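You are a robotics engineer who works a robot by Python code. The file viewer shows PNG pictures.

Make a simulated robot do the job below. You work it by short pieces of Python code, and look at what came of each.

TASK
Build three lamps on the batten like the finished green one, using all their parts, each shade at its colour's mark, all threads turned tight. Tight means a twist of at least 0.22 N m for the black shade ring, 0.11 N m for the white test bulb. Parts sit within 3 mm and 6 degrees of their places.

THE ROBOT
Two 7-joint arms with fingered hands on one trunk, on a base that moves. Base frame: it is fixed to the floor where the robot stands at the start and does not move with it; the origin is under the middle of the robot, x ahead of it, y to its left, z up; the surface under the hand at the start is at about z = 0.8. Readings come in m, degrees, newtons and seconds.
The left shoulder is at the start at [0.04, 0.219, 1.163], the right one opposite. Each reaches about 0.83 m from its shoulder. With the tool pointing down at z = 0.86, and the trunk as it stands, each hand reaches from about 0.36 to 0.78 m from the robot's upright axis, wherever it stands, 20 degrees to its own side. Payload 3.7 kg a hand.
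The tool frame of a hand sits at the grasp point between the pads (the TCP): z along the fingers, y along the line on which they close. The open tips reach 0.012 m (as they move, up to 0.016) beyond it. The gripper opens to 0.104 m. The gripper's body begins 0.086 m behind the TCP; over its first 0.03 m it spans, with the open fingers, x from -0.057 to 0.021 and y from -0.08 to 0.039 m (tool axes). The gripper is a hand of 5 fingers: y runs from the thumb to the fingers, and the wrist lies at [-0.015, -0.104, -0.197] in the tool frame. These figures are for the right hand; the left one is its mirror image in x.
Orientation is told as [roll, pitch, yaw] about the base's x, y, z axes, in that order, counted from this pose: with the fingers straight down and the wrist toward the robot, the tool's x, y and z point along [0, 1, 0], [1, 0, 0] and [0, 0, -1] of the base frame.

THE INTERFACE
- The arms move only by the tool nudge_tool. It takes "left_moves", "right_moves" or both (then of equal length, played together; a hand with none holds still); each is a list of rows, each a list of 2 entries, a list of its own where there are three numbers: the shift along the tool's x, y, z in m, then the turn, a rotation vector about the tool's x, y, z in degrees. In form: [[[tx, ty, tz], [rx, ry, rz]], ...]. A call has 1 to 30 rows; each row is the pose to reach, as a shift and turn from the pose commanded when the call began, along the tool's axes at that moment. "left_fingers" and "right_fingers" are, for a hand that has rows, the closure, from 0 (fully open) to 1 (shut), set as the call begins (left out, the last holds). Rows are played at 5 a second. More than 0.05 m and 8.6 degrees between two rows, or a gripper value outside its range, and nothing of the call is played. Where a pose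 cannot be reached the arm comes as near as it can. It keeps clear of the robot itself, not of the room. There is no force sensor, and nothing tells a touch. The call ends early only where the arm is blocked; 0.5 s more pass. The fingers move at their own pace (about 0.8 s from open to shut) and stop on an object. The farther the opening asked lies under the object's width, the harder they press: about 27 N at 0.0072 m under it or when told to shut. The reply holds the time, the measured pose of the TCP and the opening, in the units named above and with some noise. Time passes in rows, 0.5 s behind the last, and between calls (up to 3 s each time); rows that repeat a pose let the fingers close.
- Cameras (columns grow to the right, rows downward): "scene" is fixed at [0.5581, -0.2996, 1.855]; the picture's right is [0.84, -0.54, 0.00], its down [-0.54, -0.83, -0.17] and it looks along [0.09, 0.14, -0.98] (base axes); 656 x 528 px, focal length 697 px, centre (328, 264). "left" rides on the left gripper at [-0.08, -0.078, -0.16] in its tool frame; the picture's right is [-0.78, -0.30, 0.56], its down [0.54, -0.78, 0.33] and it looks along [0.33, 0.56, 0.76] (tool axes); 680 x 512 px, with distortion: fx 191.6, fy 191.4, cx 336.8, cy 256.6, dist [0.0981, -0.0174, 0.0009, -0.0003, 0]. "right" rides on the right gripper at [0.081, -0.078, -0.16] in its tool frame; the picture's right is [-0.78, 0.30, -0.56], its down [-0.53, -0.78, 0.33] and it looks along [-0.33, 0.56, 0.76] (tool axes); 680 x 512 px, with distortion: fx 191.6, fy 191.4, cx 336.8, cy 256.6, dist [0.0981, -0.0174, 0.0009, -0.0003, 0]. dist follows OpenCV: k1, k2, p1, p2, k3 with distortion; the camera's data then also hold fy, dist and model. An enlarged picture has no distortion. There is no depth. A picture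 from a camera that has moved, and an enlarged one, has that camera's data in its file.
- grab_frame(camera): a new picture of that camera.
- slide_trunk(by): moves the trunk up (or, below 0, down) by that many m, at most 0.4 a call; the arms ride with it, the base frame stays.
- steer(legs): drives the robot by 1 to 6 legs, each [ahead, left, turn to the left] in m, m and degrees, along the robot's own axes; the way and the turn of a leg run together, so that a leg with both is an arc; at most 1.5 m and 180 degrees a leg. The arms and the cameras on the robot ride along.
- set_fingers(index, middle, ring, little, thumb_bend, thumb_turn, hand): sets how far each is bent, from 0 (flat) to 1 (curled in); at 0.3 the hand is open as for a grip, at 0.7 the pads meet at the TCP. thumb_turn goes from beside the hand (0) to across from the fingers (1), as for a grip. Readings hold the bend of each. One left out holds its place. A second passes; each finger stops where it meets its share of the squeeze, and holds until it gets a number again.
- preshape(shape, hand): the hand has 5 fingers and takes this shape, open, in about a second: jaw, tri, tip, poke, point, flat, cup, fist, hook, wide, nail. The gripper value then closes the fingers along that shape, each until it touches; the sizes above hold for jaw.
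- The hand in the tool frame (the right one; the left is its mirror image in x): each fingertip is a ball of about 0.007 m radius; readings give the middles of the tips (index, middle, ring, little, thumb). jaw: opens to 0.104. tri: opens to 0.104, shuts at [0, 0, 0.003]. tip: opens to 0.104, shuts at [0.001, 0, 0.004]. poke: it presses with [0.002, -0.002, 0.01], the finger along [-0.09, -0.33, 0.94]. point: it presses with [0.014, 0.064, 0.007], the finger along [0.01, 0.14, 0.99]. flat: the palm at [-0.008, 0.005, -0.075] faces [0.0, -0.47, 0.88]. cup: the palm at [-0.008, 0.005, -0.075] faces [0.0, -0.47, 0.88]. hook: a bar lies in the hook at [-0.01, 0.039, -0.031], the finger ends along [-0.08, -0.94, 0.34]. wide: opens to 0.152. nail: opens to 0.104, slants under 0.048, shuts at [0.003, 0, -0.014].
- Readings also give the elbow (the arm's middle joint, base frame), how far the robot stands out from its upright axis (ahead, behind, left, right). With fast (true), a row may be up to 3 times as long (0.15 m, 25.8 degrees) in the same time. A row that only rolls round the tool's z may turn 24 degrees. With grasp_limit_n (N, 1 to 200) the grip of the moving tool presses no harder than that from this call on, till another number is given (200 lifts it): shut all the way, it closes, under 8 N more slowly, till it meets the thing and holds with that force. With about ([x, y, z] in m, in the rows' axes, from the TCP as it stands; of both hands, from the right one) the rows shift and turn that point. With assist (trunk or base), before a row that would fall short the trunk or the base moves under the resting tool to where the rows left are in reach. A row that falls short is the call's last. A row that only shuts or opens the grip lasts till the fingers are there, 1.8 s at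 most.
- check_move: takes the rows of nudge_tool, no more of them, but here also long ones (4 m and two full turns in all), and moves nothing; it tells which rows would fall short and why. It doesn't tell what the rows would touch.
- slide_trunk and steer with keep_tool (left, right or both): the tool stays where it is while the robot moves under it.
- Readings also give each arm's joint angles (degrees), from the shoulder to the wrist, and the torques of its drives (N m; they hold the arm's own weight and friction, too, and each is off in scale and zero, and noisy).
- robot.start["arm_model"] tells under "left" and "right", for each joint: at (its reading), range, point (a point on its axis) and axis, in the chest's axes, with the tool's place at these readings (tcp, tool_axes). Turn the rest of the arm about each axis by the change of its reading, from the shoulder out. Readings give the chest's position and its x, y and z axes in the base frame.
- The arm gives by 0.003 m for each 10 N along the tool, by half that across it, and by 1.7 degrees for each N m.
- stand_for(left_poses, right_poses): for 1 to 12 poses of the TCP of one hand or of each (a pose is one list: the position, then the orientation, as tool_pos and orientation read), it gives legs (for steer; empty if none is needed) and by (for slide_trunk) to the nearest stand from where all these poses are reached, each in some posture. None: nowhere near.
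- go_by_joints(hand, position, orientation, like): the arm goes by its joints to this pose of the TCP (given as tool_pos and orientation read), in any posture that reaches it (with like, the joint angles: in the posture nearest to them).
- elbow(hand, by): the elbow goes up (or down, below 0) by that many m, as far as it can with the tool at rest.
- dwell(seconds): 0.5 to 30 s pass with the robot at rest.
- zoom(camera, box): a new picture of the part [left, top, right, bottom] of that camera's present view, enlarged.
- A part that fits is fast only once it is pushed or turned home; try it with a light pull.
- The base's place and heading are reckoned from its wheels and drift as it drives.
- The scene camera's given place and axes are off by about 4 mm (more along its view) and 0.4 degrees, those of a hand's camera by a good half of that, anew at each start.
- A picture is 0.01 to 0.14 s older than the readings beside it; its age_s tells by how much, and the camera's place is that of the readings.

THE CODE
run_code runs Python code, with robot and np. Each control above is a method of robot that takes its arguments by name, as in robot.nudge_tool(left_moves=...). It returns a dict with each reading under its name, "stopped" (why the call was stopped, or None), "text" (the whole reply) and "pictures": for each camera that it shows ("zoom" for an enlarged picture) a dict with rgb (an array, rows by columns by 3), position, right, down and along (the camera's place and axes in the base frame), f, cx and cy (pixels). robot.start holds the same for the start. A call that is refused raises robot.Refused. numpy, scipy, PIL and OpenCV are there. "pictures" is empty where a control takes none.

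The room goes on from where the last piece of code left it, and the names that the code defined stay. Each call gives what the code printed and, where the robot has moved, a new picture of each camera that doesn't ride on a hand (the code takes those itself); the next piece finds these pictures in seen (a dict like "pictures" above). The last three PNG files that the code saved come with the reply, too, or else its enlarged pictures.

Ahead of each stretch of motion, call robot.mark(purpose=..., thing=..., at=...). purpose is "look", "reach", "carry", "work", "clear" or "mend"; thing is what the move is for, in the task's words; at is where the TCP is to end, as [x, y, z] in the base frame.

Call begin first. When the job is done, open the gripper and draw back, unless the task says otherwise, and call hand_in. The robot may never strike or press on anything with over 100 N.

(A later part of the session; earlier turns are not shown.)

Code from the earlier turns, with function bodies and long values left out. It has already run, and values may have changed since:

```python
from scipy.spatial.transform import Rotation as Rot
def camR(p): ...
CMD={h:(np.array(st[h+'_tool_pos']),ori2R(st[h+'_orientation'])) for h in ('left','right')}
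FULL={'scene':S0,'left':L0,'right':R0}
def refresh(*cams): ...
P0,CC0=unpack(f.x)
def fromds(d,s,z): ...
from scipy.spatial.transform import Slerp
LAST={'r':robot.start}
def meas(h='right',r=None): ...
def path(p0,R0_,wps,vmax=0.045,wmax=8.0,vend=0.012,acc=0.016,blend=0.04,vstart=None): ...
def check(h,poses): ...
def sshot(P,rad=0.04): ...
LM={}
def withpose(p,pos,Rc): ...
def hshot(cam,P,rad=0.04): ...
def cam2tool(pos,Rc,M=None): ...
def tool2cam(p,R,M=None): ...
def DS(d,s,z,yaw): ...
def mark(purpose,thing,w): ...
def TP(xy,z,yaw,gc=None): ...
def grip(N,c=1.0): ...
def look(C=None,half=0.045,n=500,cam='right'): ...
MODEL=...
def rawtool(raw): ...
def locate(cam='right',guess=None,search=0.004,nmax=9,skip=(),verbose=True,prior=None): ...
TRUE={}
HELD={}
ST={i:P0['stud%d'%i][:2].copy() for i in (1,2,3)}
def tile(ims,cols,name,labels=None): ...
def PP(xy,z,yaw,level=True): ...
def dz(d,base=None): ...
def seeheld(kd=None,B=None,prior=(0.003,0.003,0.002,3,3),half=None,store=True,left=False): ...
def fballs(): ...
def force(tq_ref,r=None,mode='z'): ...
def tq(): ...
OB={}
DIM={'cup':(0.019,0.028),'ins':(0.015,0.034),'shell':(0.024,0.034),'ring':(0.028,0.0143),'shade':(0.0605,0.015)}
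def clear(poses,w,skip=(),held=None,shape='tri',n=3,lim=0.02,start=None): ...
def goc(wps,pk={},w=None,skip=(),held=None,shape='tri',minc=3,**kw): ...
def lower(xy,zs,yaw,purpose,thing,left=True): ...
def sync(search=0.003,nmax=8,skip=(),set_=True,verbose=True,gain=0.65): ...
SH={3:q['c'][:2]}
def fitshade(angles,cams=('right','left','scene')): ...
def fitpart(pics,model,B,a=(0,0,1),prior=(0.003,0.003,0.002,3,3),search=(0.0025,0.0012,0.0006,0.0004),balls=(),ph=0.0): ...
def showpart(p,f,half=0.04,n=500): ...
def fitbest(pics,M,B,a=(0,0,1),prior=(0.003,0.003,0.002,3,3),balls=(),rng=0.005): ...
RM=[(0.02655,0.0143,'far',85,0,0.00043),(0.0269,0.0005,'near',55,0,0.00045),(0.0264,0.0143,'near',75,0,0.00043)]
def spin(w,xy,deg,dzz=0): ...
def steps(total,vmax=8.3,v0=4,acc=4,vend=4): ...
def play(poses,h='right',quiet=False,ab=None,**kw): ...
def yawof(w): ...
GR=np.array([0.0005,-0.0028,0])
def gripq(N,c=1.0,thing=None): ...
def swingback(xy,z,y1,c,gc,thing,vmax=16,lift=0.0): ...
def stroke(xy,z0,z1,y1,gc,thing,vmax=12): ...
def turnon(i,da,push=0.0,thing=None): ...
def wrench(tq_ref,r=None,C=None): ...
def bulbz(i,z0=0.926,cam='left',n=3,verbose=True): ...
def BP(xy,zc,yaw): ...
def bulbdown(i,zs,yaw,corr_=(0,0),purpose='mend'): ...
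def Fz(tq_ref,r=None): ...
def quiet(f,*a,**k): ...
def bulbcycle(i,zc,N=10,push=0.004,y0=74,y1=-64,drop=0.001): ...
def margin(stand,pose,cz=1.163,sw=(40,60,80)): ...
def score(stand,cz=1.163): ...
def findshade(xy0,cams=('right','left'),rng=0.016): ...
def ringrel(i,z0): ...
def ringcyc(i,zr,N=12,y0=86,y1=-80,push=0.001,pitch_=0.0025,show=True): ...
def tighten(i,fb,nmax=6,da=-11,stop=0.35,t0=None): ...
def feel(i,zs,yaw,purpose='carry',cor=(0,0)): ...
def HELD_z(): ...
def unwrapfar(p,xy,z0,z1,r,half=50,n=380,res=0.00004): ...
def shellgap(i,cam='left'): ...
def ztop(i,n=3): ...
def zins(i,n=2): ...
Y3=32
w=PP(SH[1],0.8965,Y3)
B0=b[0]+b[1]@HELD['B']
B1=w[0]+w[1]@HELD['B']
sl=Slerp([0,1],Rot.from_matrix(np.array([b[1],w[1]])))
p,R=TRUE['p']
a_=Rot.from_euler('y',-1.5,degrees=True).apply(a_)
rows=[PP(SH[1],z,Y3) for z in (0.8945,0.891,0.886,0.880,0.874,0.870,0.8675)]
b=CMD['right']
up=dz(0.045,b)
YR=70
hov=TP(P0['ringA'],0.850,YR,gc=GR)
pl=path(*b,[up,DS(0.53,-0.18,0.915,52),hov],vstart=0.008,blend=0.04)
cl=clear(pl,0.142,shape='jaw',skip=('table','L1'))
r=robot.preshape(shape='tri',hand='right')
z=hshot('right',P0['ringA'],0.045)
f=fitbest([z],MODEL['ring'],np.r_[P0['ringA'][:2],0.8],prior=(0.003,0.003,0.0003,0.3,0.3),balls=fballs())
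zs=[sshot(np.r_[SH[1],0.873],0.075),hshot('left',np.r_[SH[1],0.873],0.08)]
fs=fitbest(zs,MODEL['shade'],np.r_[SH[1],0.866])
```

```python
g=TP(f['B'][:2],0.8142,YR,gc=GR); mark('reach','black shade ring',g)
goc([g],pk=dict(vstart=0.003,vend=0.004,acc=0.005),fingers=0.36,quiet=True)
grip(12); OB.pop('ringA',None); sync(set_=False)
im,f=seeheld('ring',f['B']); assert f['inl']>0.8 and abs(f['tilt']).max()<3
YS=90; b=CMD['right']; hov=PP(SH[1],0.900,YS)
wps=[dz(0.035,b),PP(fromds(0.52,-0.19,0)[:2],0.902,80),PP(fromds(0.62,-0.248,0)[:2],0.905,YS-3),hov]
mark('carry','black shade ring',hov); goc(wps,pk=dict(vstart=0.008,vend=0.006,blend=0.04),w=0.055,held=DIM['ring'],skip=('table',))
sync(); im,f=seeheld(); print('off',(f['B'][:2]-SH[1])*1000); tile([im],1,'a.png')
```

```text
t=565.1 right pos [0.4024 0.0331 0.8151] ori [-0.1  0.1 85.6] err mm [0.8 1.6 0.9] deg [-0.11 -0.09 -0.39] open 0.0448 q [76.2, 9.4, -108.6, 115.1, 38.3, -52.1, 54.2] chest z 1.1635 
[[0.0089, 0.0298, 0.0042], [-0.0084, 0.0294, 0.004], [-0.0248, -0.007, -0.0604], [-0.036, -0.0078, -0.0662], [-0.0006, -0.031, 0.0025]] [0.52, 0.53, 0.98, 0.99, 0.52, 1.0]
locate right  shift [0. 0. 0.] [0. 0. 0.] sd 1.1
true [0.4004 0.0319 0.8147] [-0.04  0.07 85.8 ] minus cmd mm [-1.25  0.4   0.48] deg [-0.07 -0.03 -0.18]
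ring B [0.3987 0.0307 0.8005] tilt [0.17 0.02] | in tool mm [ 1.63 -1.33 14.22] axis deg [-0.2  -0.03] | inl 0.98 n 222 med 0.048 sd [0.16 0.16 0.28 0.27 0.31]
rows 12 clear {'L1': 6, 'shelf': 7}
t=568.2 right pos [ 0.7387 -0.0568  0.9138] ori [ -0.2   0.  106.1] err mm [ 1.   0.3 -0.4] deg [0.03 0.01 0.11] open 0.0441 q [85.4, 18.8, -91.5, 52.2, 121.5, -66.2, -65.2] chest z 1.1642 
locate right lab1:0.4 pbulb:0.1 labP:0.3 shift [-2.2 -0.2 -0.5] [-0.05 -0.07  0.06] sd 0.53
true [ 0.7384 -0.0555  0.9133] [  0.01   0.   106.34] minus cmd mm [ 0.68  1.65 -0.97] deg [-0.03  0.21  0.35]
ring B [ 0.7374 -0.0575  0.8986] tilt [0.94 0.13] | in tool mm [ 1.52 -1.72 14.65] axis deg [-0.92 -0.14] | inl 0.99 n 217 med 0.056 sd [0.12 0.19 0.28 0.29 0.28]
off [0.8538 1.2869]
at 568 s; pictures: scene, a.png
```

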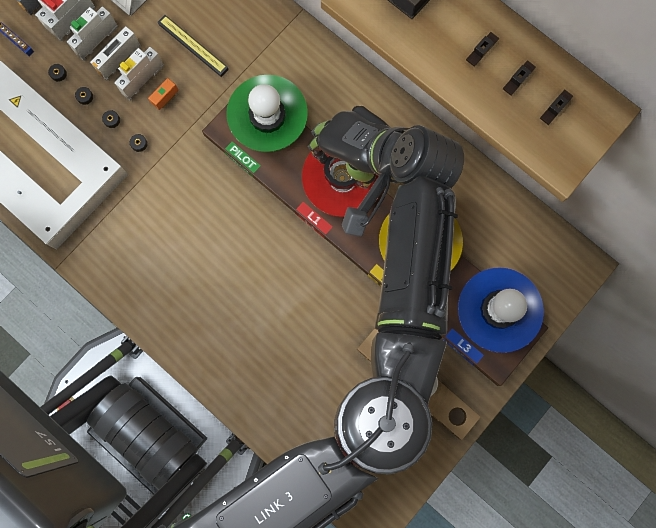

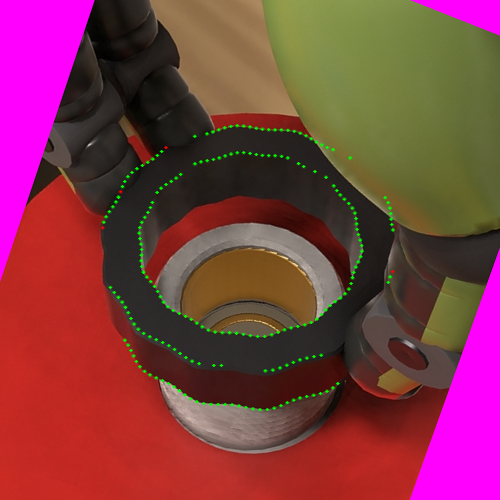

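```python
thing='black shade ring on L1'
f=lower(SH[1]+np.array([-0.0001,-0.0003]),[0.897,0.895,0.892,0.888,0.884,0.880,0.877,0.875],YS,'carry',thing)
print(tq()); fa=ringrel(1,0.8775)
```

```text
t=570.3 right pos [ 0.7375 -0.058   0.8904] ori [ -0.9   0.2 105.5] err mm [ 0.3 -0.9  0.7] deg [-0.06  0.   -0.48] open 0.0448 q [83.0, 19.4, -91.4, 53.2, 119.8, -63.4, -65.5] chest z 1.1641 
Fz 1.8 | F(robot axes) [ 2.1 -0.4  1.4]
locate right lab1:0.3 pbulb:0.2 labP:0.2 shift [-1.6 -0.2  0.2] [-0.02 -0.08  0.06] sd 0.51
true [ 0.7372 -0.0569  0.8894] [ -0.72   0.11 105.72] minus cmd mm [-0.03  0.2  -0.22] deg [-0.02  0.2  -0.26]
ring B [ 0.7376 -0.057   0.8749] tilt [-2.6  -1.32] | in tool mm [-0.19 -0.2  14.55] axis deg [ 2.14 -0.68] | inl 0.83 n 151 med 0.138 sd [0.17 0.26 0.37 0.44 0.46]
off mm [1.1396 2.1217]
[19.79 -0.6   4.4  -0.44  0.78 -0.06  0.25]
ring z 0.8746 (raw 0.8745, shell 0.8931) phase 11.2 off [ 0.12 -0.05] tilt [ 0.18 -0.01] inl 0.84
at 570 s; pictures: scene, a.png
```

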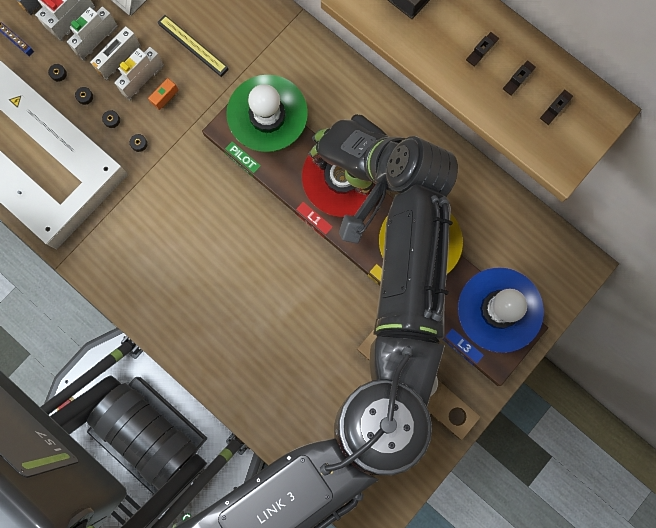

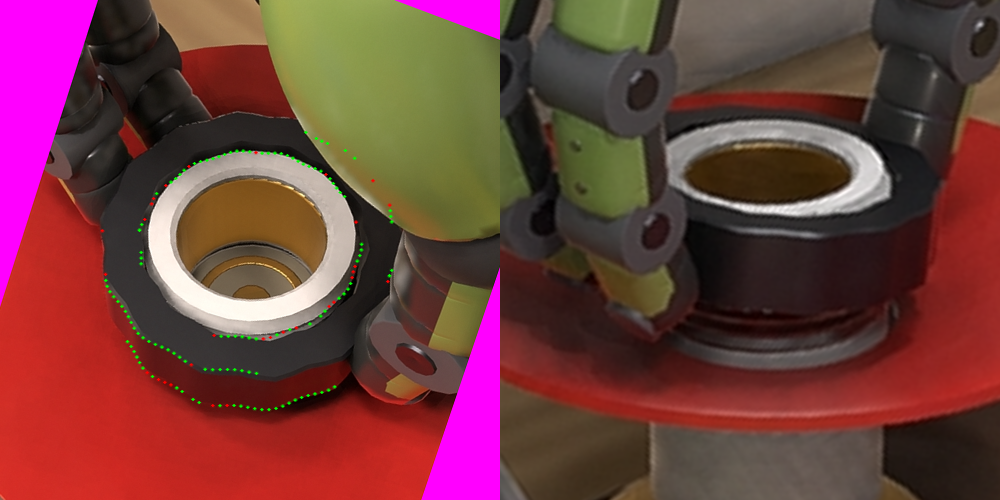

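```python
locate('left',search=0.006)
zs=[hshot(c,np.r_[SH[1],0.885],0.043) for c in ('right','left')]; best=None
for z0 in (0.8765,0.878,0.8795):
    for tx,ty in ((0,0),(-3,0),(0,-3),(-3,-3),(3,0),(0,3)):
        a=np.array([np.radians(tx),np.radians(ty),1]); a/=np.linalg.norm(a)
        for ph in (0,8.6,17.1):
            try: f=fitpart(zs,RM,np.r_[SH[1],z0],a,prior=(0.001,0.001,0.002,3,3),balls=fballs(),search=(0.0012,0.0008,0.0005,0.0004),ph=ph)
            except Exception: continue
            if best is None or f['inl']*f['n']>best['inl']*best['n']: best=f
f=best; print(f['B'],(f['B'][:2]-SH[1])*1000,f['tilt'],f['inl'],f['n'],f['ph']); tile([showpart(z,f,0.04,800) for z in zs],2,'a.png'); print(LAST['r']['right_fingertips'])
```

```text
locate left pbulb:0.1 lab1:0.3 bulb2:0.2 shift [-1.2 -4.5  1.2] [ 0.04 -0.1  -0.18] sd 2.94
[ 0.7362 -0.0583  0.8795] [-0.3822  0.507 ] [-0.4158 -5.0219] 0.8372093023255814 258 14.514429460360462
[[0.009, 0.0296, 0.0039], [-0.0098, 0.0291, 0.0045], [-0.0252, -0.0049, -0.0664], [-0.0365, -0.0047, -0.0712], [-0.0007, -0.0322, 0.003]]
at 570 s; pictures: a.png
```

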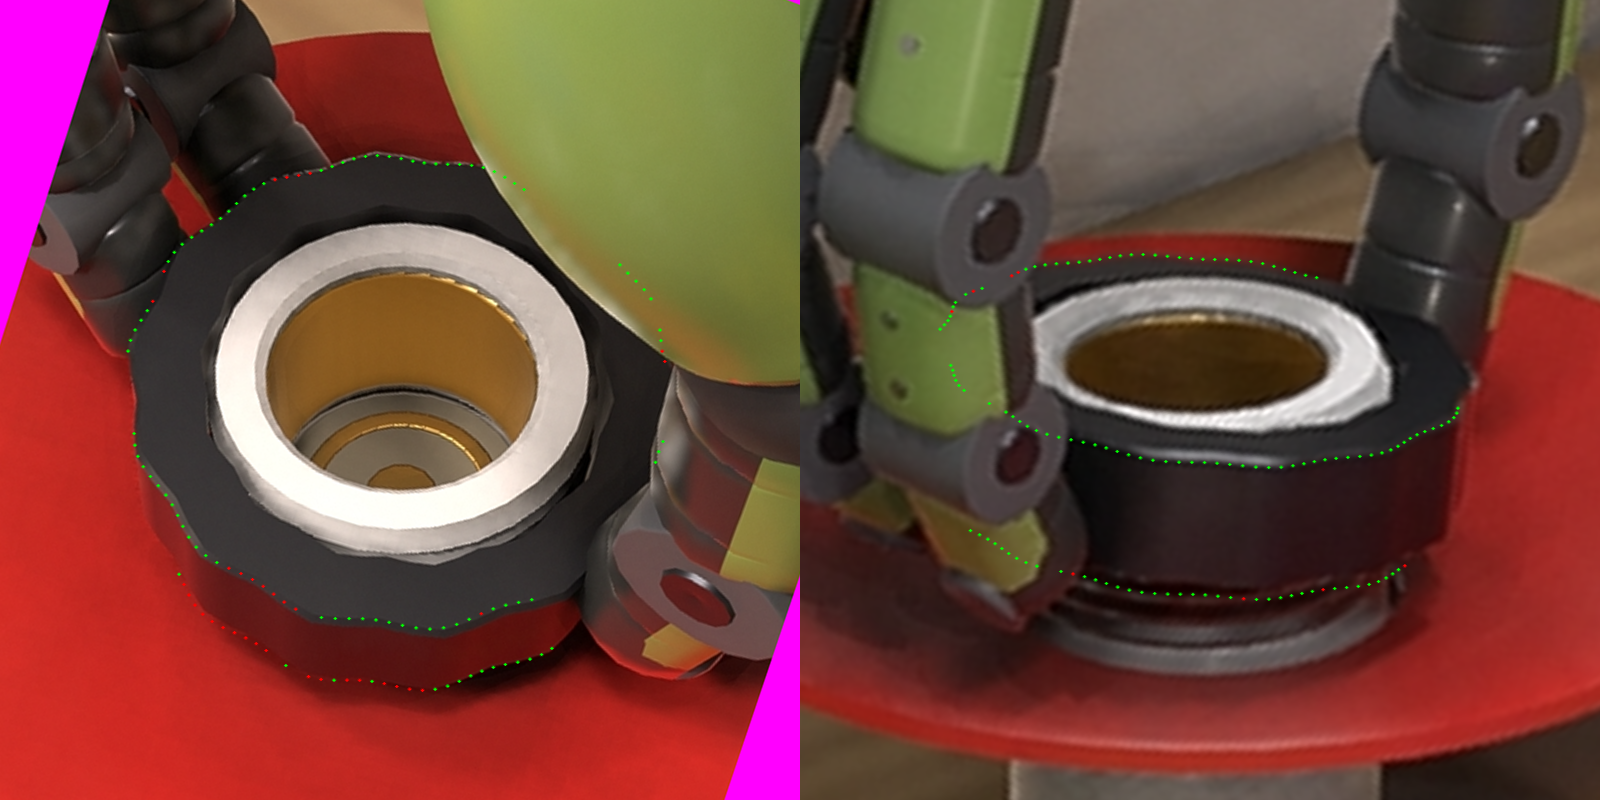

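```python
def ringfree(i,z0s=(0.878,0.8795,0.881),tl=(0,-4,4)):
    zs=[hshot('right',np.r_[SH[i],0.885],0.043)]; best=None
    for z0 in z0s:
        for tx in tl:
            for ty in tl:
                a=np.array([np.radians(tx),np.radians(ty),1]); a/=np.linalg.norm(a)
                for ph in (0,8.6,17.1):
                    try: f=fitpart(zs,RM,np.r_[SH[i],z0]-np.r_[a[:2]*0.007,0],a,prior=(0.001,0.001,0.002,4,4),balls=fballs(),search=(0.0012,0.0008,0.0005,0.0004),ph=ph)
                    except Exception: continue
                    if best is None or f['inl']*f['n']>best['inl']*best['n']: best=f
    f=best; print(f['B'],(f['B'][:2]-SH[i])*1000,f['tilt'],f['inl'],f['n'],f['ph']); tile([showpart(z,f,0.04,700) for z in zs]+[look(np.r_[SH[i],0.88],0.042,700,'left')[1]['rgb']],2,'a.png'); return f
f=ringfree(1); p,R=TRUE['p']; print('in tool',R.T@(f['B']-p),np.degrees(R.T@f['a'])[:2])
```

```text
[ 0.737  -0.0581  0.8794] [0.4703 0.7019] [-3.3919 -5.8358] 0.9285714285714286 126 13.33867090846174
in tool [ 0.0006 -0.0011  0.0101] [ 4.0848 -4.7628]
at 570 s; pictures: a.png
```

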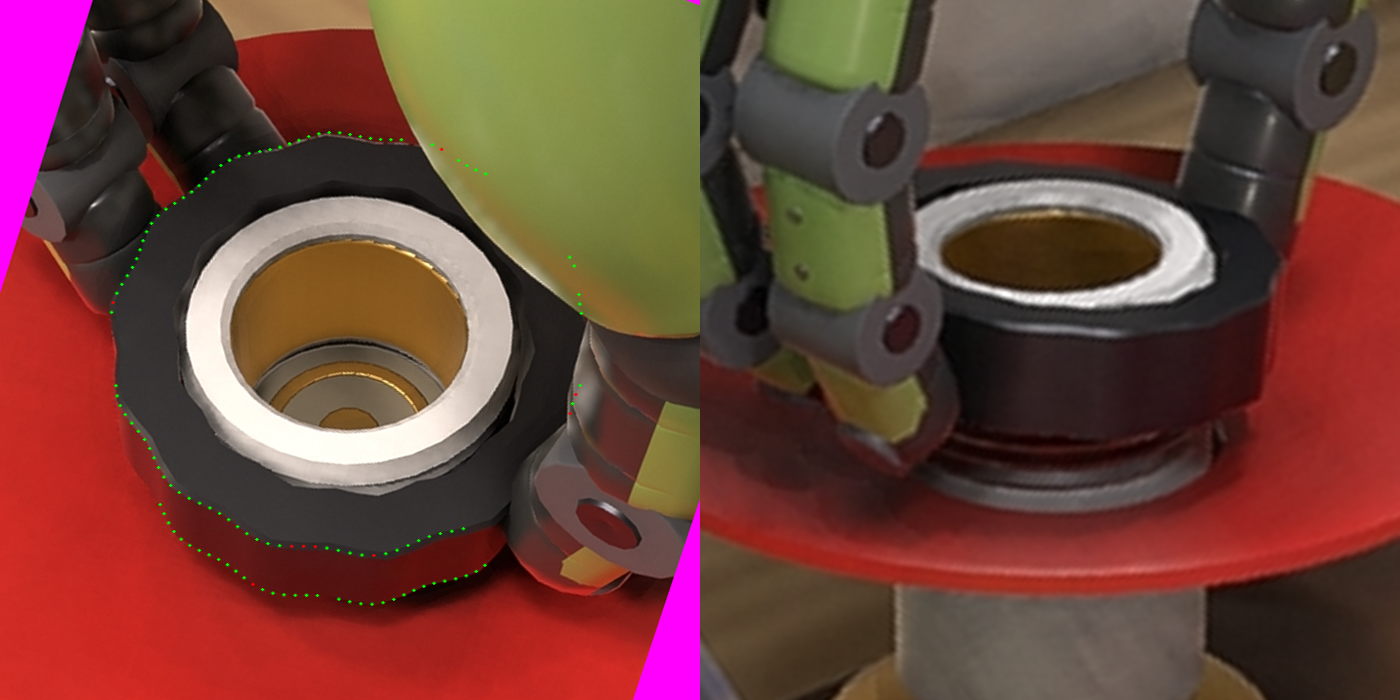

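```python
HELD.update(kind='ring',B=R.T@(f['B']-p),a=R.T@f['a']); b=CMD['right']
w=PP(SH[1],0.8805,YS-4); B0=b[0]+b[1]@HELD['B']; B1=w[0]+w[1]@HELD['B']; sl=Slerp([0,1],Rot.from_matrix(np.array([b[1],w[1]])))
rows=[(B0+(B1-B0)*t-sl(t).as_matrix()@HELD['B'],sl(t).as_matrix()) for t in (0.35,0.75,1)]
print(check('right',rows),clear(rows,0.055,skip=('table','L1')))
mark('mend',thing,w); play(rows); sync(set_=False); f=ringfree(1,z0s=(0.879,0.8805),tl=(0,-3)); p,R=TRUE['p']; print('in tool',R.T@(f['B']-p),np.degrees(R.T@f['a'])[:2])
```

```text
every row is in reach {'shelf': 13}
t=571.5 right pos [ 0.7389 -0.0569  0.8917] ori [  4.1   4.6 101.9] err mm [ 1.5 -0.3  1.3] deg [ 0.17  0.03 -0.26] open 0.0451 q [84.5, 15.0, -93.3, 46.9, 119.3, -68.0, -60.1] chest z 1.1642 
locate right lab1:0.1 pbulb:0.1 labP:0.2 shift [-1.7 -1.4 -0.6] [ 0.07 -0.1   0.03] sd 0.52
true [ 0.7371 -0.0563  0.8913] [  4.12   4.73 102.23] minus cmd mm [-0.29  0.32  0.92] deg [0.03 0.02 0.07]
[ 0.7361 -0.058   0.8804] [-0.4054  0.8593] [ 0.0763 -2.5595] 0.9596774193548387 124 10.13667071622608
in tool [ 0.0005 -0.0005  0.011 ] [ 4.5472 -7.2263]
at 571 s; pictures: scene, a.png
```

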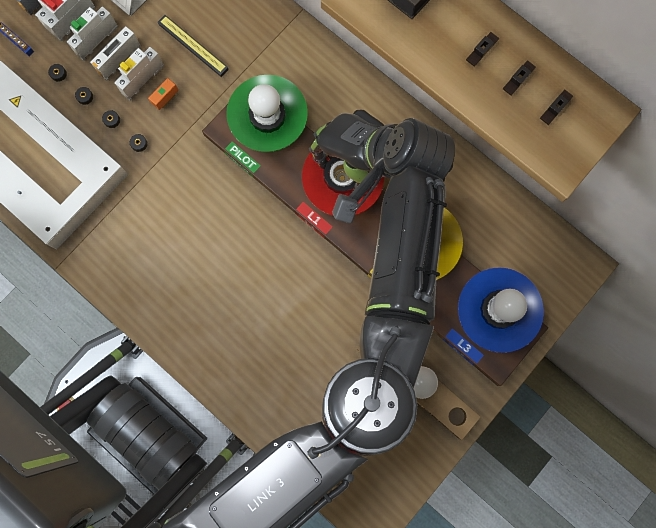

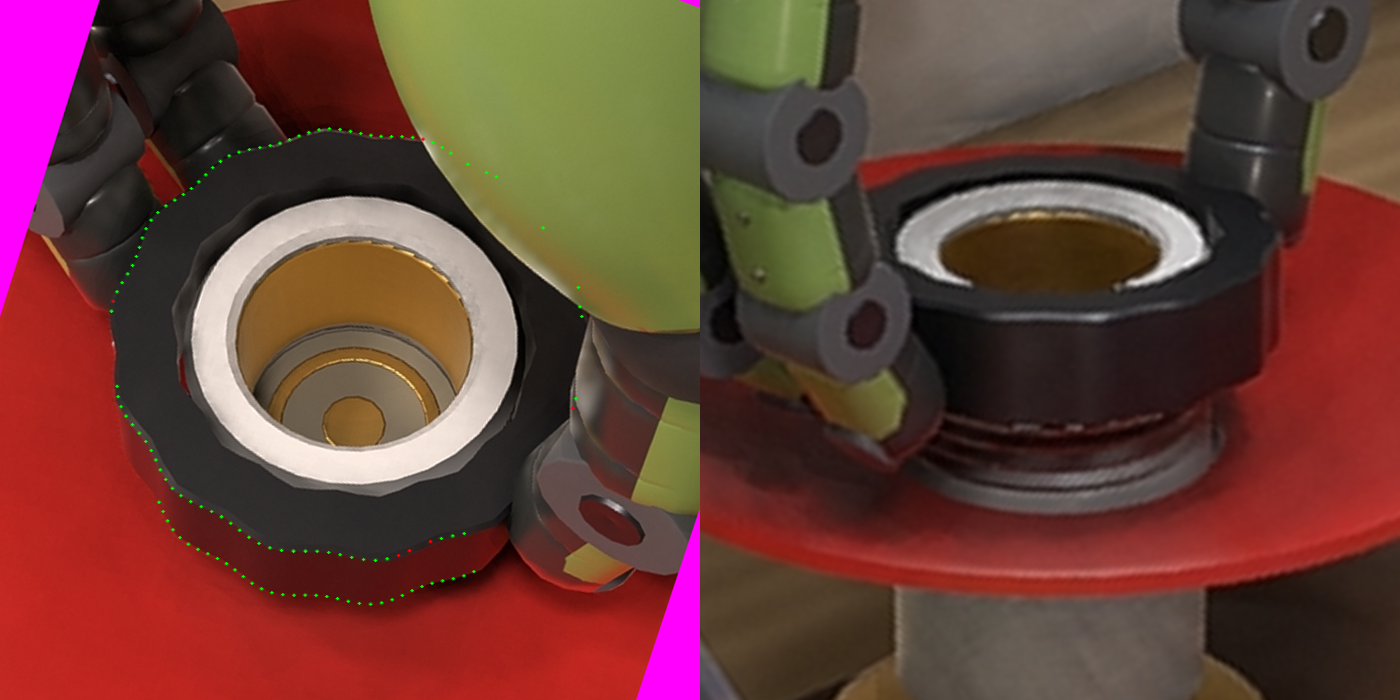

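```python
a_=R.T@f['a']; a_=HELD['a']*0.4+a_*0.6; a_/=np.linalg.norm(a_); HELD.update(B=R.T@(f['B']-p),a=a_); t0=tq()
rows=[PP(SH[1]+np.array([0.0002,-0.0004]),z,YS-4) for z in (0.8795,0.878,0.8765,0.875)]
mark('carry',thing,rows[-1]); play(rows); print(force(t0)); sync(set_=False); f=ringfree(1,z0s=(0.876,0.878),tl=(0,-2)); p,R=TRUE['p']; print('in tool',R.T@(f['B']-p),np.degrees(R.T@f['a'])[:2])
```

```text
t=572.4 right pos [ 0.7377 -0.0566  0.887 ] ori [  3.9   6.1 102. ] err mm [-0.   0.7  1.2] deg [ 0.25 -0.45 -0.17] open 0.0449 q [84.5, 14.3, -93.8, 46.3, 118.4, -68.3, -59.7] chest z 1.1635 
Fz 4.3 | F(robot axes) [1.7 1.6 2.8]
locate right lab1:0.2 pbulb:0.1 labP:0.0 shift [-1.4 -1.  -0.7] [ 0.04 -0.07  0.06] sd 0.48
true [ 0.7378 -0.0566  0.8869] [  4.12   6.11 102.24] minus cmd mm [0.06 0.7  1.1 ] deg [ 0.2  -0.24  0.04]
[ 0.7368 -0.0585  0.8771] [0.2348 0.3101] [-2.1414 -1.0251] 0.8968253968253969 126 10.07387624573713
in tool [ 0.0007 -0.0006  0.01  ] [ 6.382  -6.6333]
at 572 s; pictures: scene, a.png
```

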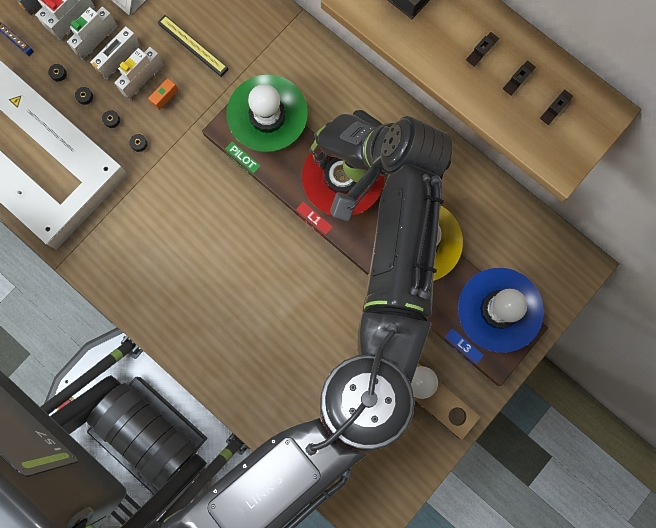

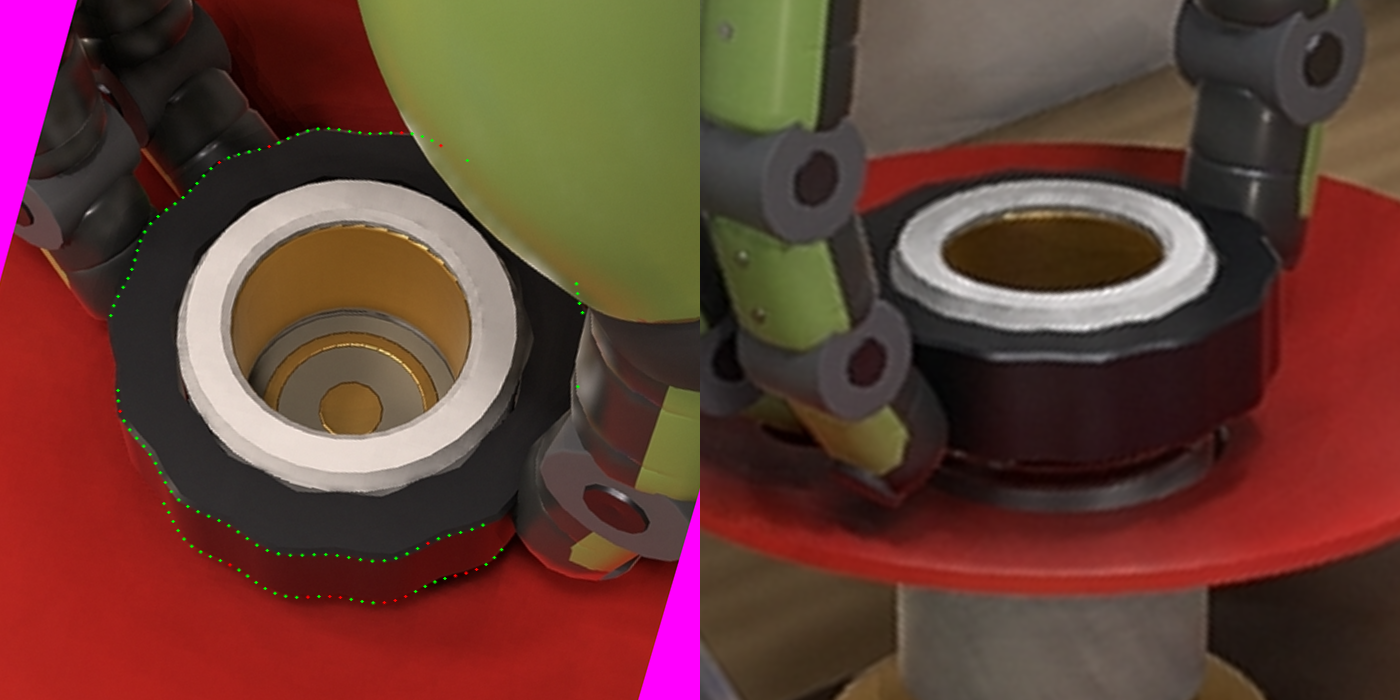

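```python
z=CMD['right'][0][2]; b=CMD['right']; y0=yawof(b)
for y1 in (-70,-62,-55):
    rows=[spin(b,SH[1],a) for a in steps(y1-y0)]; c_=check('right',rows); cl=clear(rows,0.055,skip=('table','L1')); print(y1,c_,cl)
    if 'every row' in c_ and (not cl or min(cl.values())>8): break
r=stroke(SH[1],z-0.0003,z-0.0014,y1,None,thing,vmax=8.3); print(r['right_fingertips'],tq()); quiet(sync,set_=False)
fb=ringrel(1,0.8768); TOT1=y0-y1; print(TOT1); tile(fb['ims']+[look(np.r_[SH[1],0.88],0.042,450,'left')[1]['rgb']],2,'a.png')
```

```text
-70 every row is in reach {'shelf': 17}
t=576.7 right pos [ 0.7351 -0.0609  0.8868] ori [  4.5   6.  -53.9] err mm [-1.  -0.2  2.4] deg [-0.14 -0.24  0.1 ] open 0.0446 q [94.5, 3.0, -112.9, 63.7, 78.1, -89.0, 133.8] chest z 1.1617 
[[0.0088, 0.0289, 0.0041], [-0.0087, 0.0279, 0.004], [-0.0252, -0.0049, -0.0664], [-0.0365, -0.0047, -0.0712], [0.0, -0.0339, 0.003]] [17.24  2.22  2.77 -2.28 -0.62 -1.2   0.2 ]
ring z 0.8849 (raw 0.8767, shell 0.8850) phase 9.2 off [ 0.04 -0.02] tilt [ 0.01 -0.05] inl 0.85
156.2401758566902
at 577 s; pictures: scene, a.png
```

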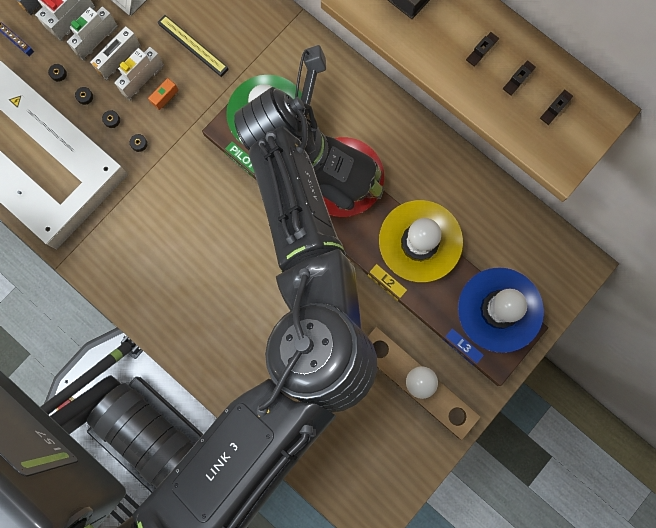

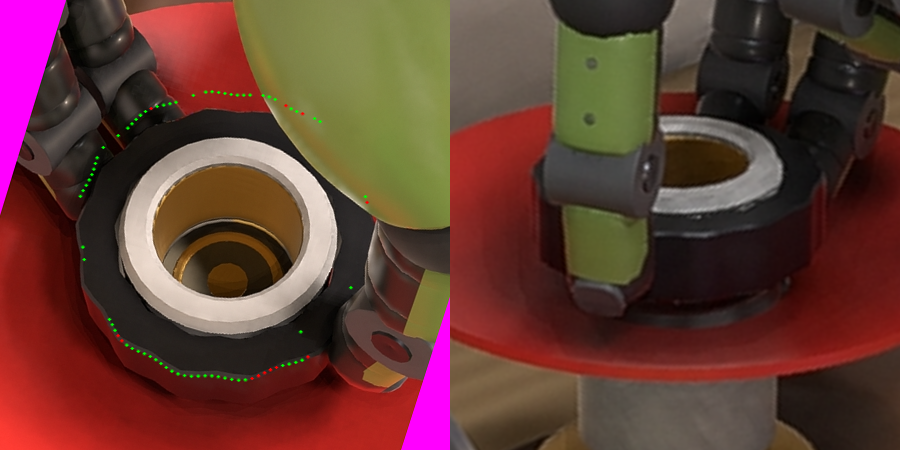

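```python
b=CMD['right']; y0=yawof(b); A=steps(90-y0,vmax=8.0,v0=4,acc=4,vend=4); zr=0.8766; rows=[b]
for a in A:
    t=a/A[-1]; w1=spin(b,SH[1],a); w2=TP(SH[1],zr+0.0140,y0+a,gc=GR); s_=min(1,t*2.5)
    rows.append((w1[0]*(1-s_)+w2[0]*s_,Slerp([0,1],Rot.from_matrix(np.array([w1[1],w2[1]])))(s_).as_matrix()))
print(check('right',rows),clear(rows,0.066,skip=('table','L1')))
mark('reach',thing,rows[-1]); play(rows,fingers=0.36,quiet=True); sync()
fa=ringrel(1,zr); p,R=TRUE['p']; o=R.T@(fa['B']-p); print(o); assert abs(o[:2]-GR[:2]).max()<0.0035 and 0.012<o[2]<0.018
gripq(12,thing=thing); z=CMD['right'][0][2]
r=stroke(SH[1],z-0.001,z-0.0021,-70,GR,thing,vmax=14); TOT1+=160-1.5; zr=fa['z']-0.0011
tile(fa['ims']+[look(np.r_[SH[1],0.88],0.042,450,'left')[1]['rgb']],2,'a.png')
```

```text
every row is in reach {}
locate right lab1:0.3 pbulb:0.2 labP:0.2 shift [-0.8 -0.4 -0.8] [-0.01 -0.03  0.05] sd 0.46
true [ 0.735  -0.0559  0.8901] [  0.21  -0.26 105.8 ] minus cmd mm [-1.2   0.1  -0.49] deg [ 0.19  0.27 -0.19]
ring z 0.8766 (raw 0.8766, shell 0.8932) phase 9.1 off [-0.03  0.11] tilt [0.03 0.02] inl 0.98
[-0.0007 -0.0032  0.0135]
t=588.0 right pos [ 0.7387 -0.0611  0.8913] ori [  0.5  -0.3 -54.1] err mm [0.2 0.1 3.1] deg [ 0.08 -0.45 -0.08] open 0.0451 q [91.7, -1.8, -110.4, 56.1, 73.4, -96.8, 128.8] chest z 1.1612
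at 588 s; pictures: scene, a.png
```

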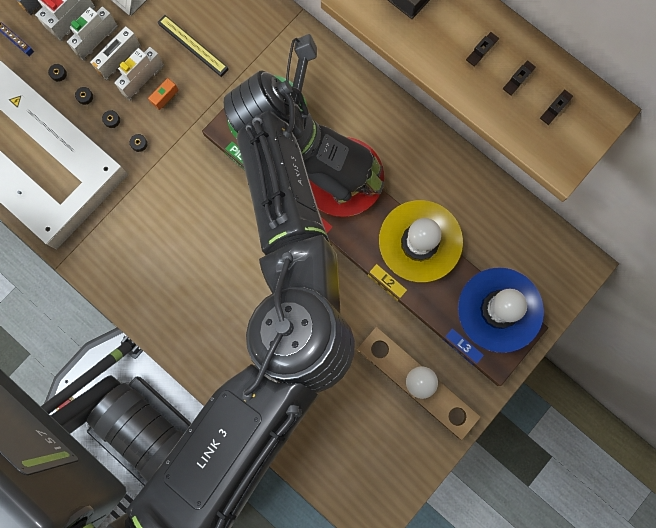

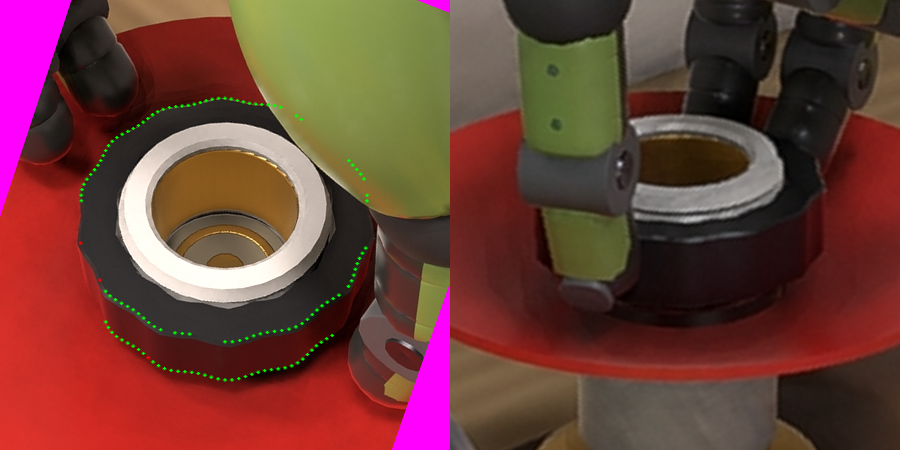

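```python
def ringcyc2(i,zr,y0,y1,N=12,push=0.001):
    thing='black shade ring on L%d'%i; low=zr<0.8715
    swingback(SH[i],zr+(0.0148 if low else 0.0140),y0,0.37 if low else 0.36,GR,thing,lift=0.0012 if low else 0,vmax=18); quiet(sync,nmax=6)
    fa=ringrel(i,zr); p,R=TRUE['p']; o=R.T@(fa['B']-p)
    assert abs(o[:2]-GR[:2]).max()<0.0035 and 0.012<o[2]<0.018 and abs(fa['z']-zr)<0.0008,o
    gripq(N,thing=thing); z=CMD['right'][0][2]; drop=min(0.0025*(y0-y1)/360,max(0,fa['z']-0.868))
    r=quiet(stroke,SH[i],z-push,z-push-drop,y1,GR,thing,vmax=14); T=np.array(r['right_fingertips'])
    print('  j7 %.2f thumb x %.1f'%(tq()[6],T[4,0]*1000),'grip at',np.round(o*1000,1),r['right_joint angles']); return fa,fa['z']-drop
PH=[fa['ph']]
for k in range(6):
    fa,zr=ringcyc2(1,zr,92,-73); PH.append(fa['ph'])
print([round((b_-a_+(160 if j==0 else 165)+12.86)%25.714-12.86,1) for j,(a_,b_) in enumerate(zip(PH[:-1],PH[1:]))],zr)
tile(fa['ims']+[look(np.r_[SH[1],0.88],0.042,450,'left')[1]['rgb']],2,'a.png')
```

```text
ring z 0.8754 (raw 0.8758, shell 0.8936) phase 4.0 off [-0.    0.13] tilt [0.06 0.1 ] inl 0.96
  j7 0.18 thumb x 0.3 grip at [-1.  -1.8 14.1] [88.7, -2.6, -104.5, 52.8, 68.4, -100.7, 128.4]
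ring z 0.8744 (raw 0.8746, shell 0.8934) phase 20.1 off [-0.05  0.1 ] tilt [0.05 0.07] inl 0.94
  j7 0.25 thumb x 0.4 grip at [-0.1 -2.2 14.6] [83.5, -2.1, -95.2, 52.0, 58.4, -104.7, 126.2]
ring z 0.8732 (raw 0.8735, shell 0.8935) phase 10.5 off [-0.02  0.11] tilt [0.08 0.1 ] inl 0.98
  j7 0.27 thumb x -0.9 grip at [-0.6 -2.7 14. ] [85.8, -2.3, -99.3, 51.8, 62.9, -102.8, 127.1]
ring z 0.8721 (raw 0.8723, shell 0.8934) phase 1.7 off [-0.05  0.07] tilt [0.04 0.05] inl 0.96
  j7 0.44 thumb x -0.5 grip at [ 1.1 -3.7 13.7] [84.2, -1.6, -96.5, 53.2, 59.5, -104.3, 127.1]
ring z 0.8709 (raw 0.8712, shell 0.8935) phase 17.3 off [-0.08  0.1 ] tilt [0.09 0.11] inl 0.92
  j7 0.28 thumb x -0.1 grip at [ 0.9 -2.6 14.2] [85.4, -2.6, -100.0, 51.5, 63.0, -102.5, 127.1]
ring z 0.8698 (raw 0.8700, shell 0.8934) phase 8.2 off [-0.09  0.11] tilt [0.04 0.11] inl 0.88
  j7 0.32 thumb x -0.8 grip at [ 0.7 -2.7 14.9] [85.2, -2.0, -99.7, 52.7, 62.5, -102.5, 127.7]
[np.float64(0.6), np.float64(1.1), np.float64(1.2), np.float64(1.9), np.float64(0.6), np.float64(1.6)] 0.8686463372871839
at 637 s; pictures: scene, a.png
```

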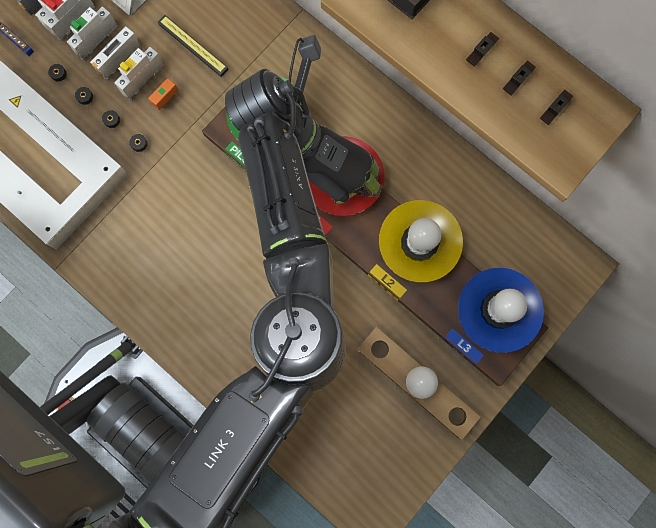

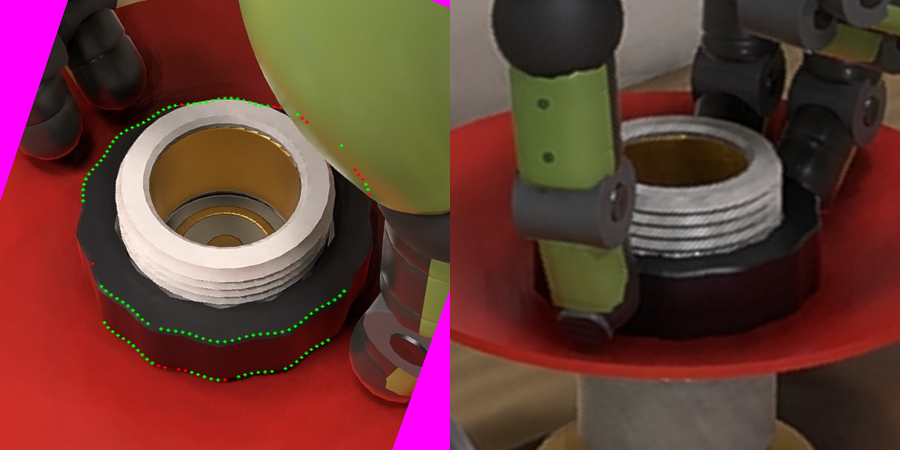

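```python
fa,zr=ringcyc2(1,zr,92,-40,push=0.0003); print((fa['ph']-PH[-1]+165+12.86)%25.714-12.86)
sync(set_=False); fb=ringrel(1,0.868); T1=tq(); print(T1,(fb['ph']-fa['ph']+132+12.86)%25.714-12.86)
fc=tighten(1,fb,nmax=3,da=-9,stop=0.25,t0=T1)
tile(fc['ims']+[look(np.r_[SH[1],0.88],0.042,450,'left')[1]['rgb']],2,'a.png')
```

```text
ring z 0.8682 (raw 0.8683, shell 0.8933) phase 4.8 off [-0.34 -0.03] tilt [-0.31 -0.45] inl 0.76
  j7 0.19 thumb x -0.2 grip at [ 1.2 -2.6 16.2] [89.8, 9.2, -105.8, 74.8, 58.3, -86.7, 111.7]
7.255808589817619
locate right r1:0.2 shift [ 1.  -2.2  0.5] [0.08 0.05 0.  ] sd 1.15
true [ 0.7396 -0.0617  0.8828] [  0.16  -0.4  -24.13] minus cmd mm [ 0.9  -1.07 -0.83] deg [-0.04 -0.42 -0.11]
ring z 0.8681 (raw 0.8686, shell 0.8937) phase 4.1 off [0.57 0.21] tilt [0.24 0.16] inl 0.92
[20.04  1.94  4.31 -2.24 -1.41 -1.31  0.19] 2.7492839961850137
yaw -49 ring turned -7.5 (sum -7.5) z 0.8673 j7 0.27 Mz -0.05 F [ 0.9 -0.5 -0.1] lag -0.09 thumb x -1.5 fingers x -0.1
yaw -58 ring turned -4.3 (sum -11.8) z 0.8680 j7 0.31 Mz -0.02 F [ 0.5 -1.  -0.5] lag -0.19 thumb x -1.5 fingers x -0.1
yaw -67 ring turned 0.5 (sum -11.3) z 0.8647 j7 0.41 Mz -0.06 F [ 0.6 -1.5  1.1] lag 0.01 thumb x -1.5 fingers x -0.1
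at 647 s; pictures: scene, a.png
```

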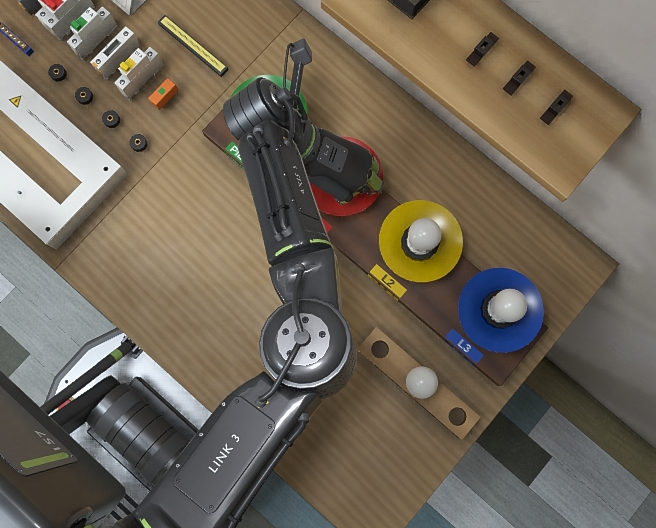

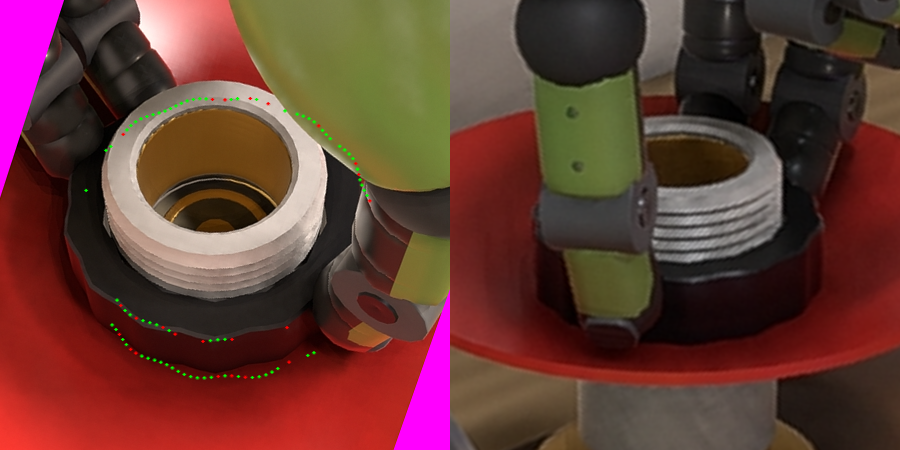

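```python
for k in ('r1','r3','s3'): LM.pop(k,None)
STOP=[(0.01343,0.0332,None,180,1),(0.0183,0.034,'near',70,0),(0.0183,0.034,'far',50,0)]
def anchor(i,verbose=True):
    refresh('right'); raw=FULL['right']; FULL['right']=withpose(raw,*tool2cam(*rawtool(raw)))
    z=hshot('right',np.r_[SH[i],0.89],0.035); f=fitbest([z],STOP,np.r_[SH[i],0.860],prior=(0.004,0.004,0.004,0.05,0.05),rng=0.006)
    d=np.r_[SH[i],0.860]-f['B']; FULL['right']=withpose(FULL['right'],FULL['right']['position']+d,camR(FULL['right'])); TRUE['p']=cam2tool(FULL['right']['position'],camR(FULL['right']))
    if verbose: print('anchor shift',np.round(d*1000,1),'inl %.2f n %d'%(f['inl'],f['n']),'true-cmd',np.round((TRUE['p'][0]-CMD['right'][0])*1000,1))
anchor(1); fc=ringrel(1,0.868); print(PH[-1],(fc['ph']-PH[-1]+165+132+27+12.86)%25.714-12.86)
tile(fc['ims'],1,'a.png')
b=CMD['right']; print([ (da,check('right',[spin(b,SH[1],a) for a in steps(da,vmax=6)])) for da in (-7,-12)])
```

```text
anchor shift [ 1.  -1.6  0.6] inl 1.00 n 132 true-cmd [ 0.3 -0.7 -0.7]
ring z 0.8676 (raw 0.8674, shell 0.8930) phase 5.3 off [ 0.07 -0.07] tilt [-0.07 -0.07] inl 0.90
8.223613414779965 12.525610299511428
[(-7, 'every row is in reach'), (-12, 'every row is in reach')]
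at 647 s; pictures: scene, a.png
```

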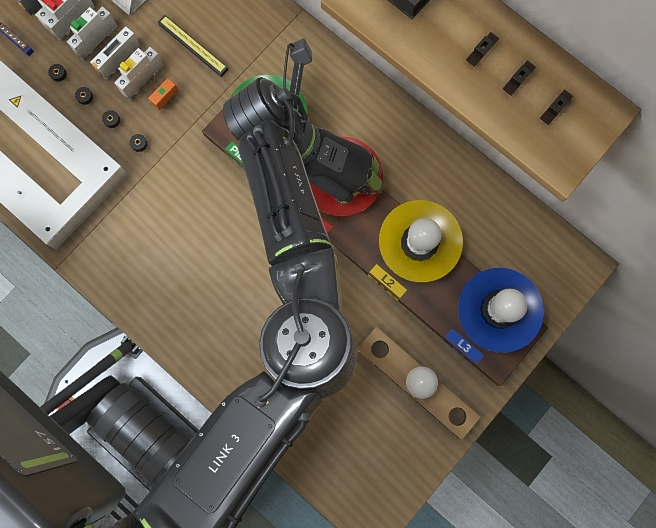

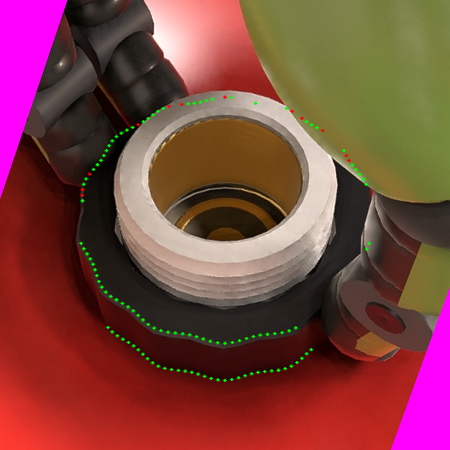

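```python
def tight2(i,da,ph,t0):
    r=quiet(turnon,i,da); anchor(i,False); f=quiet(ringrel,i,0.868); d=(f['ph']-ph-da/2+12.86)%25.714-12.86+da/2
    T=np.array(r['right_fingertips']); x=quiet(wrench,t0); p,R=meas(); e=Rot.from_matrix(R@CMD['right'][1].T).as_rotvec(degrees=True)
    print('yaw %.0f ring turned %.1f inl %.2f j7 %.2f Mz %.2f F %s lag %.2f thumb x %.1f fingers x %.1f'%(yawof(CMD['right']),d,f['inl'],tq()[6],x[5],np.round(x[:3],1),e[2],T[4,0]*1000,(T[0,0]+T[1,0])*500),r['right_joint angles']); return f
fc=tight2(1,-10,fc['ph'],T1)
b=CMD['right']; print([ (da,check('right',[spin(b,SH[1],a) for a in steps(da,vmax=6)])) for da in (-6,-10)],clear([spin(b,SH[1],-10)],0.055,skip=('table','L1'),lim=0.04))
```

```text
yaw -77 ring turned -8.4 inl 0.88 j7 0.51 Mz -0.13 F [ 0.1 -1.4 -1.2] lag -0.08 thumb x -2.4 fingers x -0.4 [84.5, -3.7, -98.3, 48.9, 62.4, -104.3, 129.2]
[(-6, 'every row is in reach'), (-10, 'every row is in reach')] {'L2': 32}
at 648 s; pictures: scene, 2871_zoom.png, 2872_zoom.png, 2873_zoom.png
```

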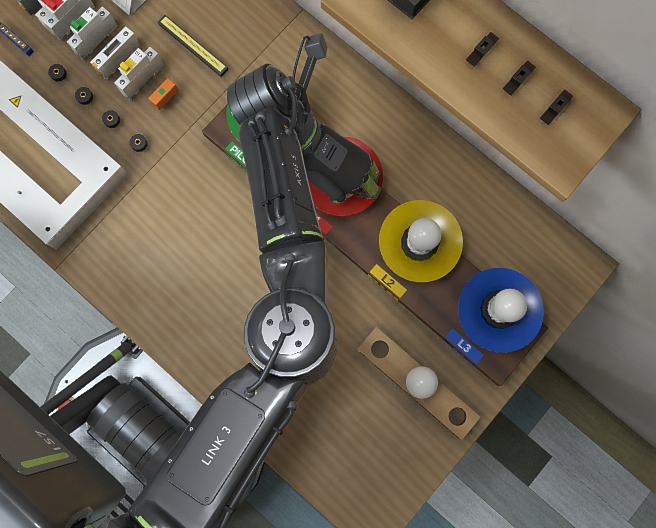

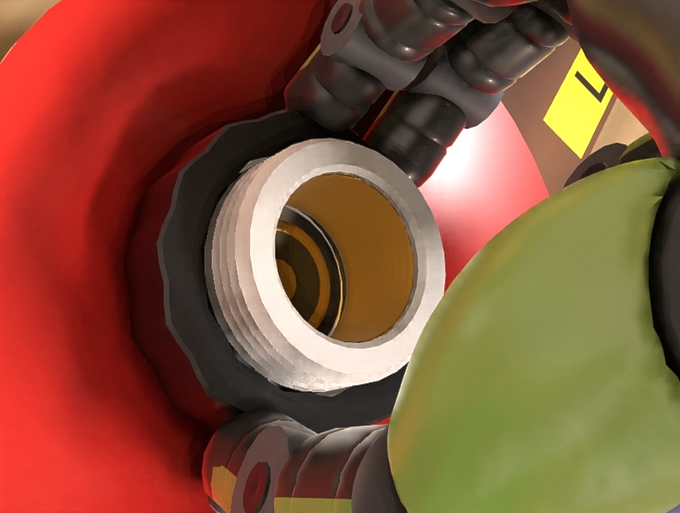

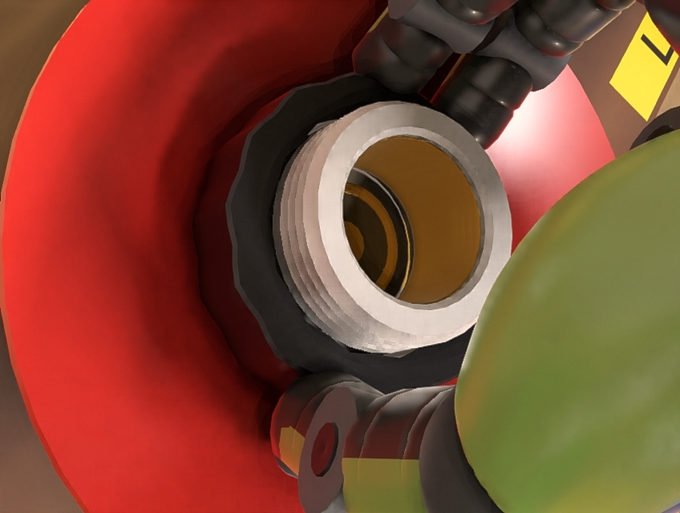

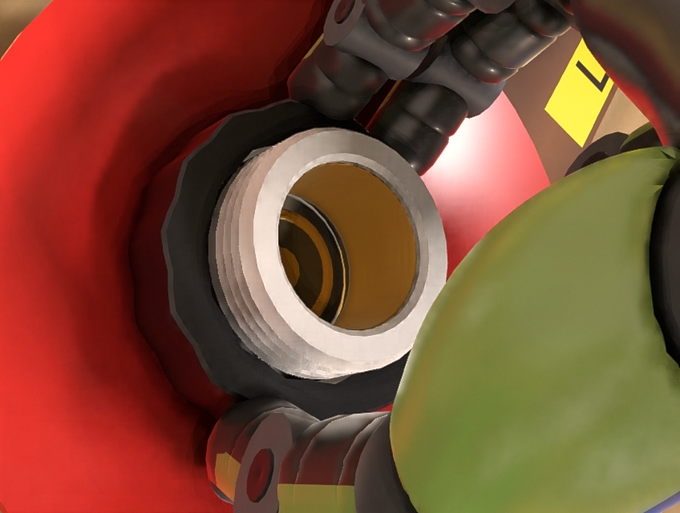

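```python
import inspect
fc=tight2(1,-9,fc['ph'],T1)
```

```text
yaw -86 ring turned -5.2 inl 0.87 j7 0.71 Mz -0.23 F [ 1.1 -0.2 -2.1] lag 0.01 thumb x -2.6 fingers x -0.4 [83.5, -8.3, -96.9, 38.7, 63.2, -106.8, 131.5]
at 649 s; pictures: scene, 2880_zoom.png, 2881_zoom.png, 2882_zoom.png
```

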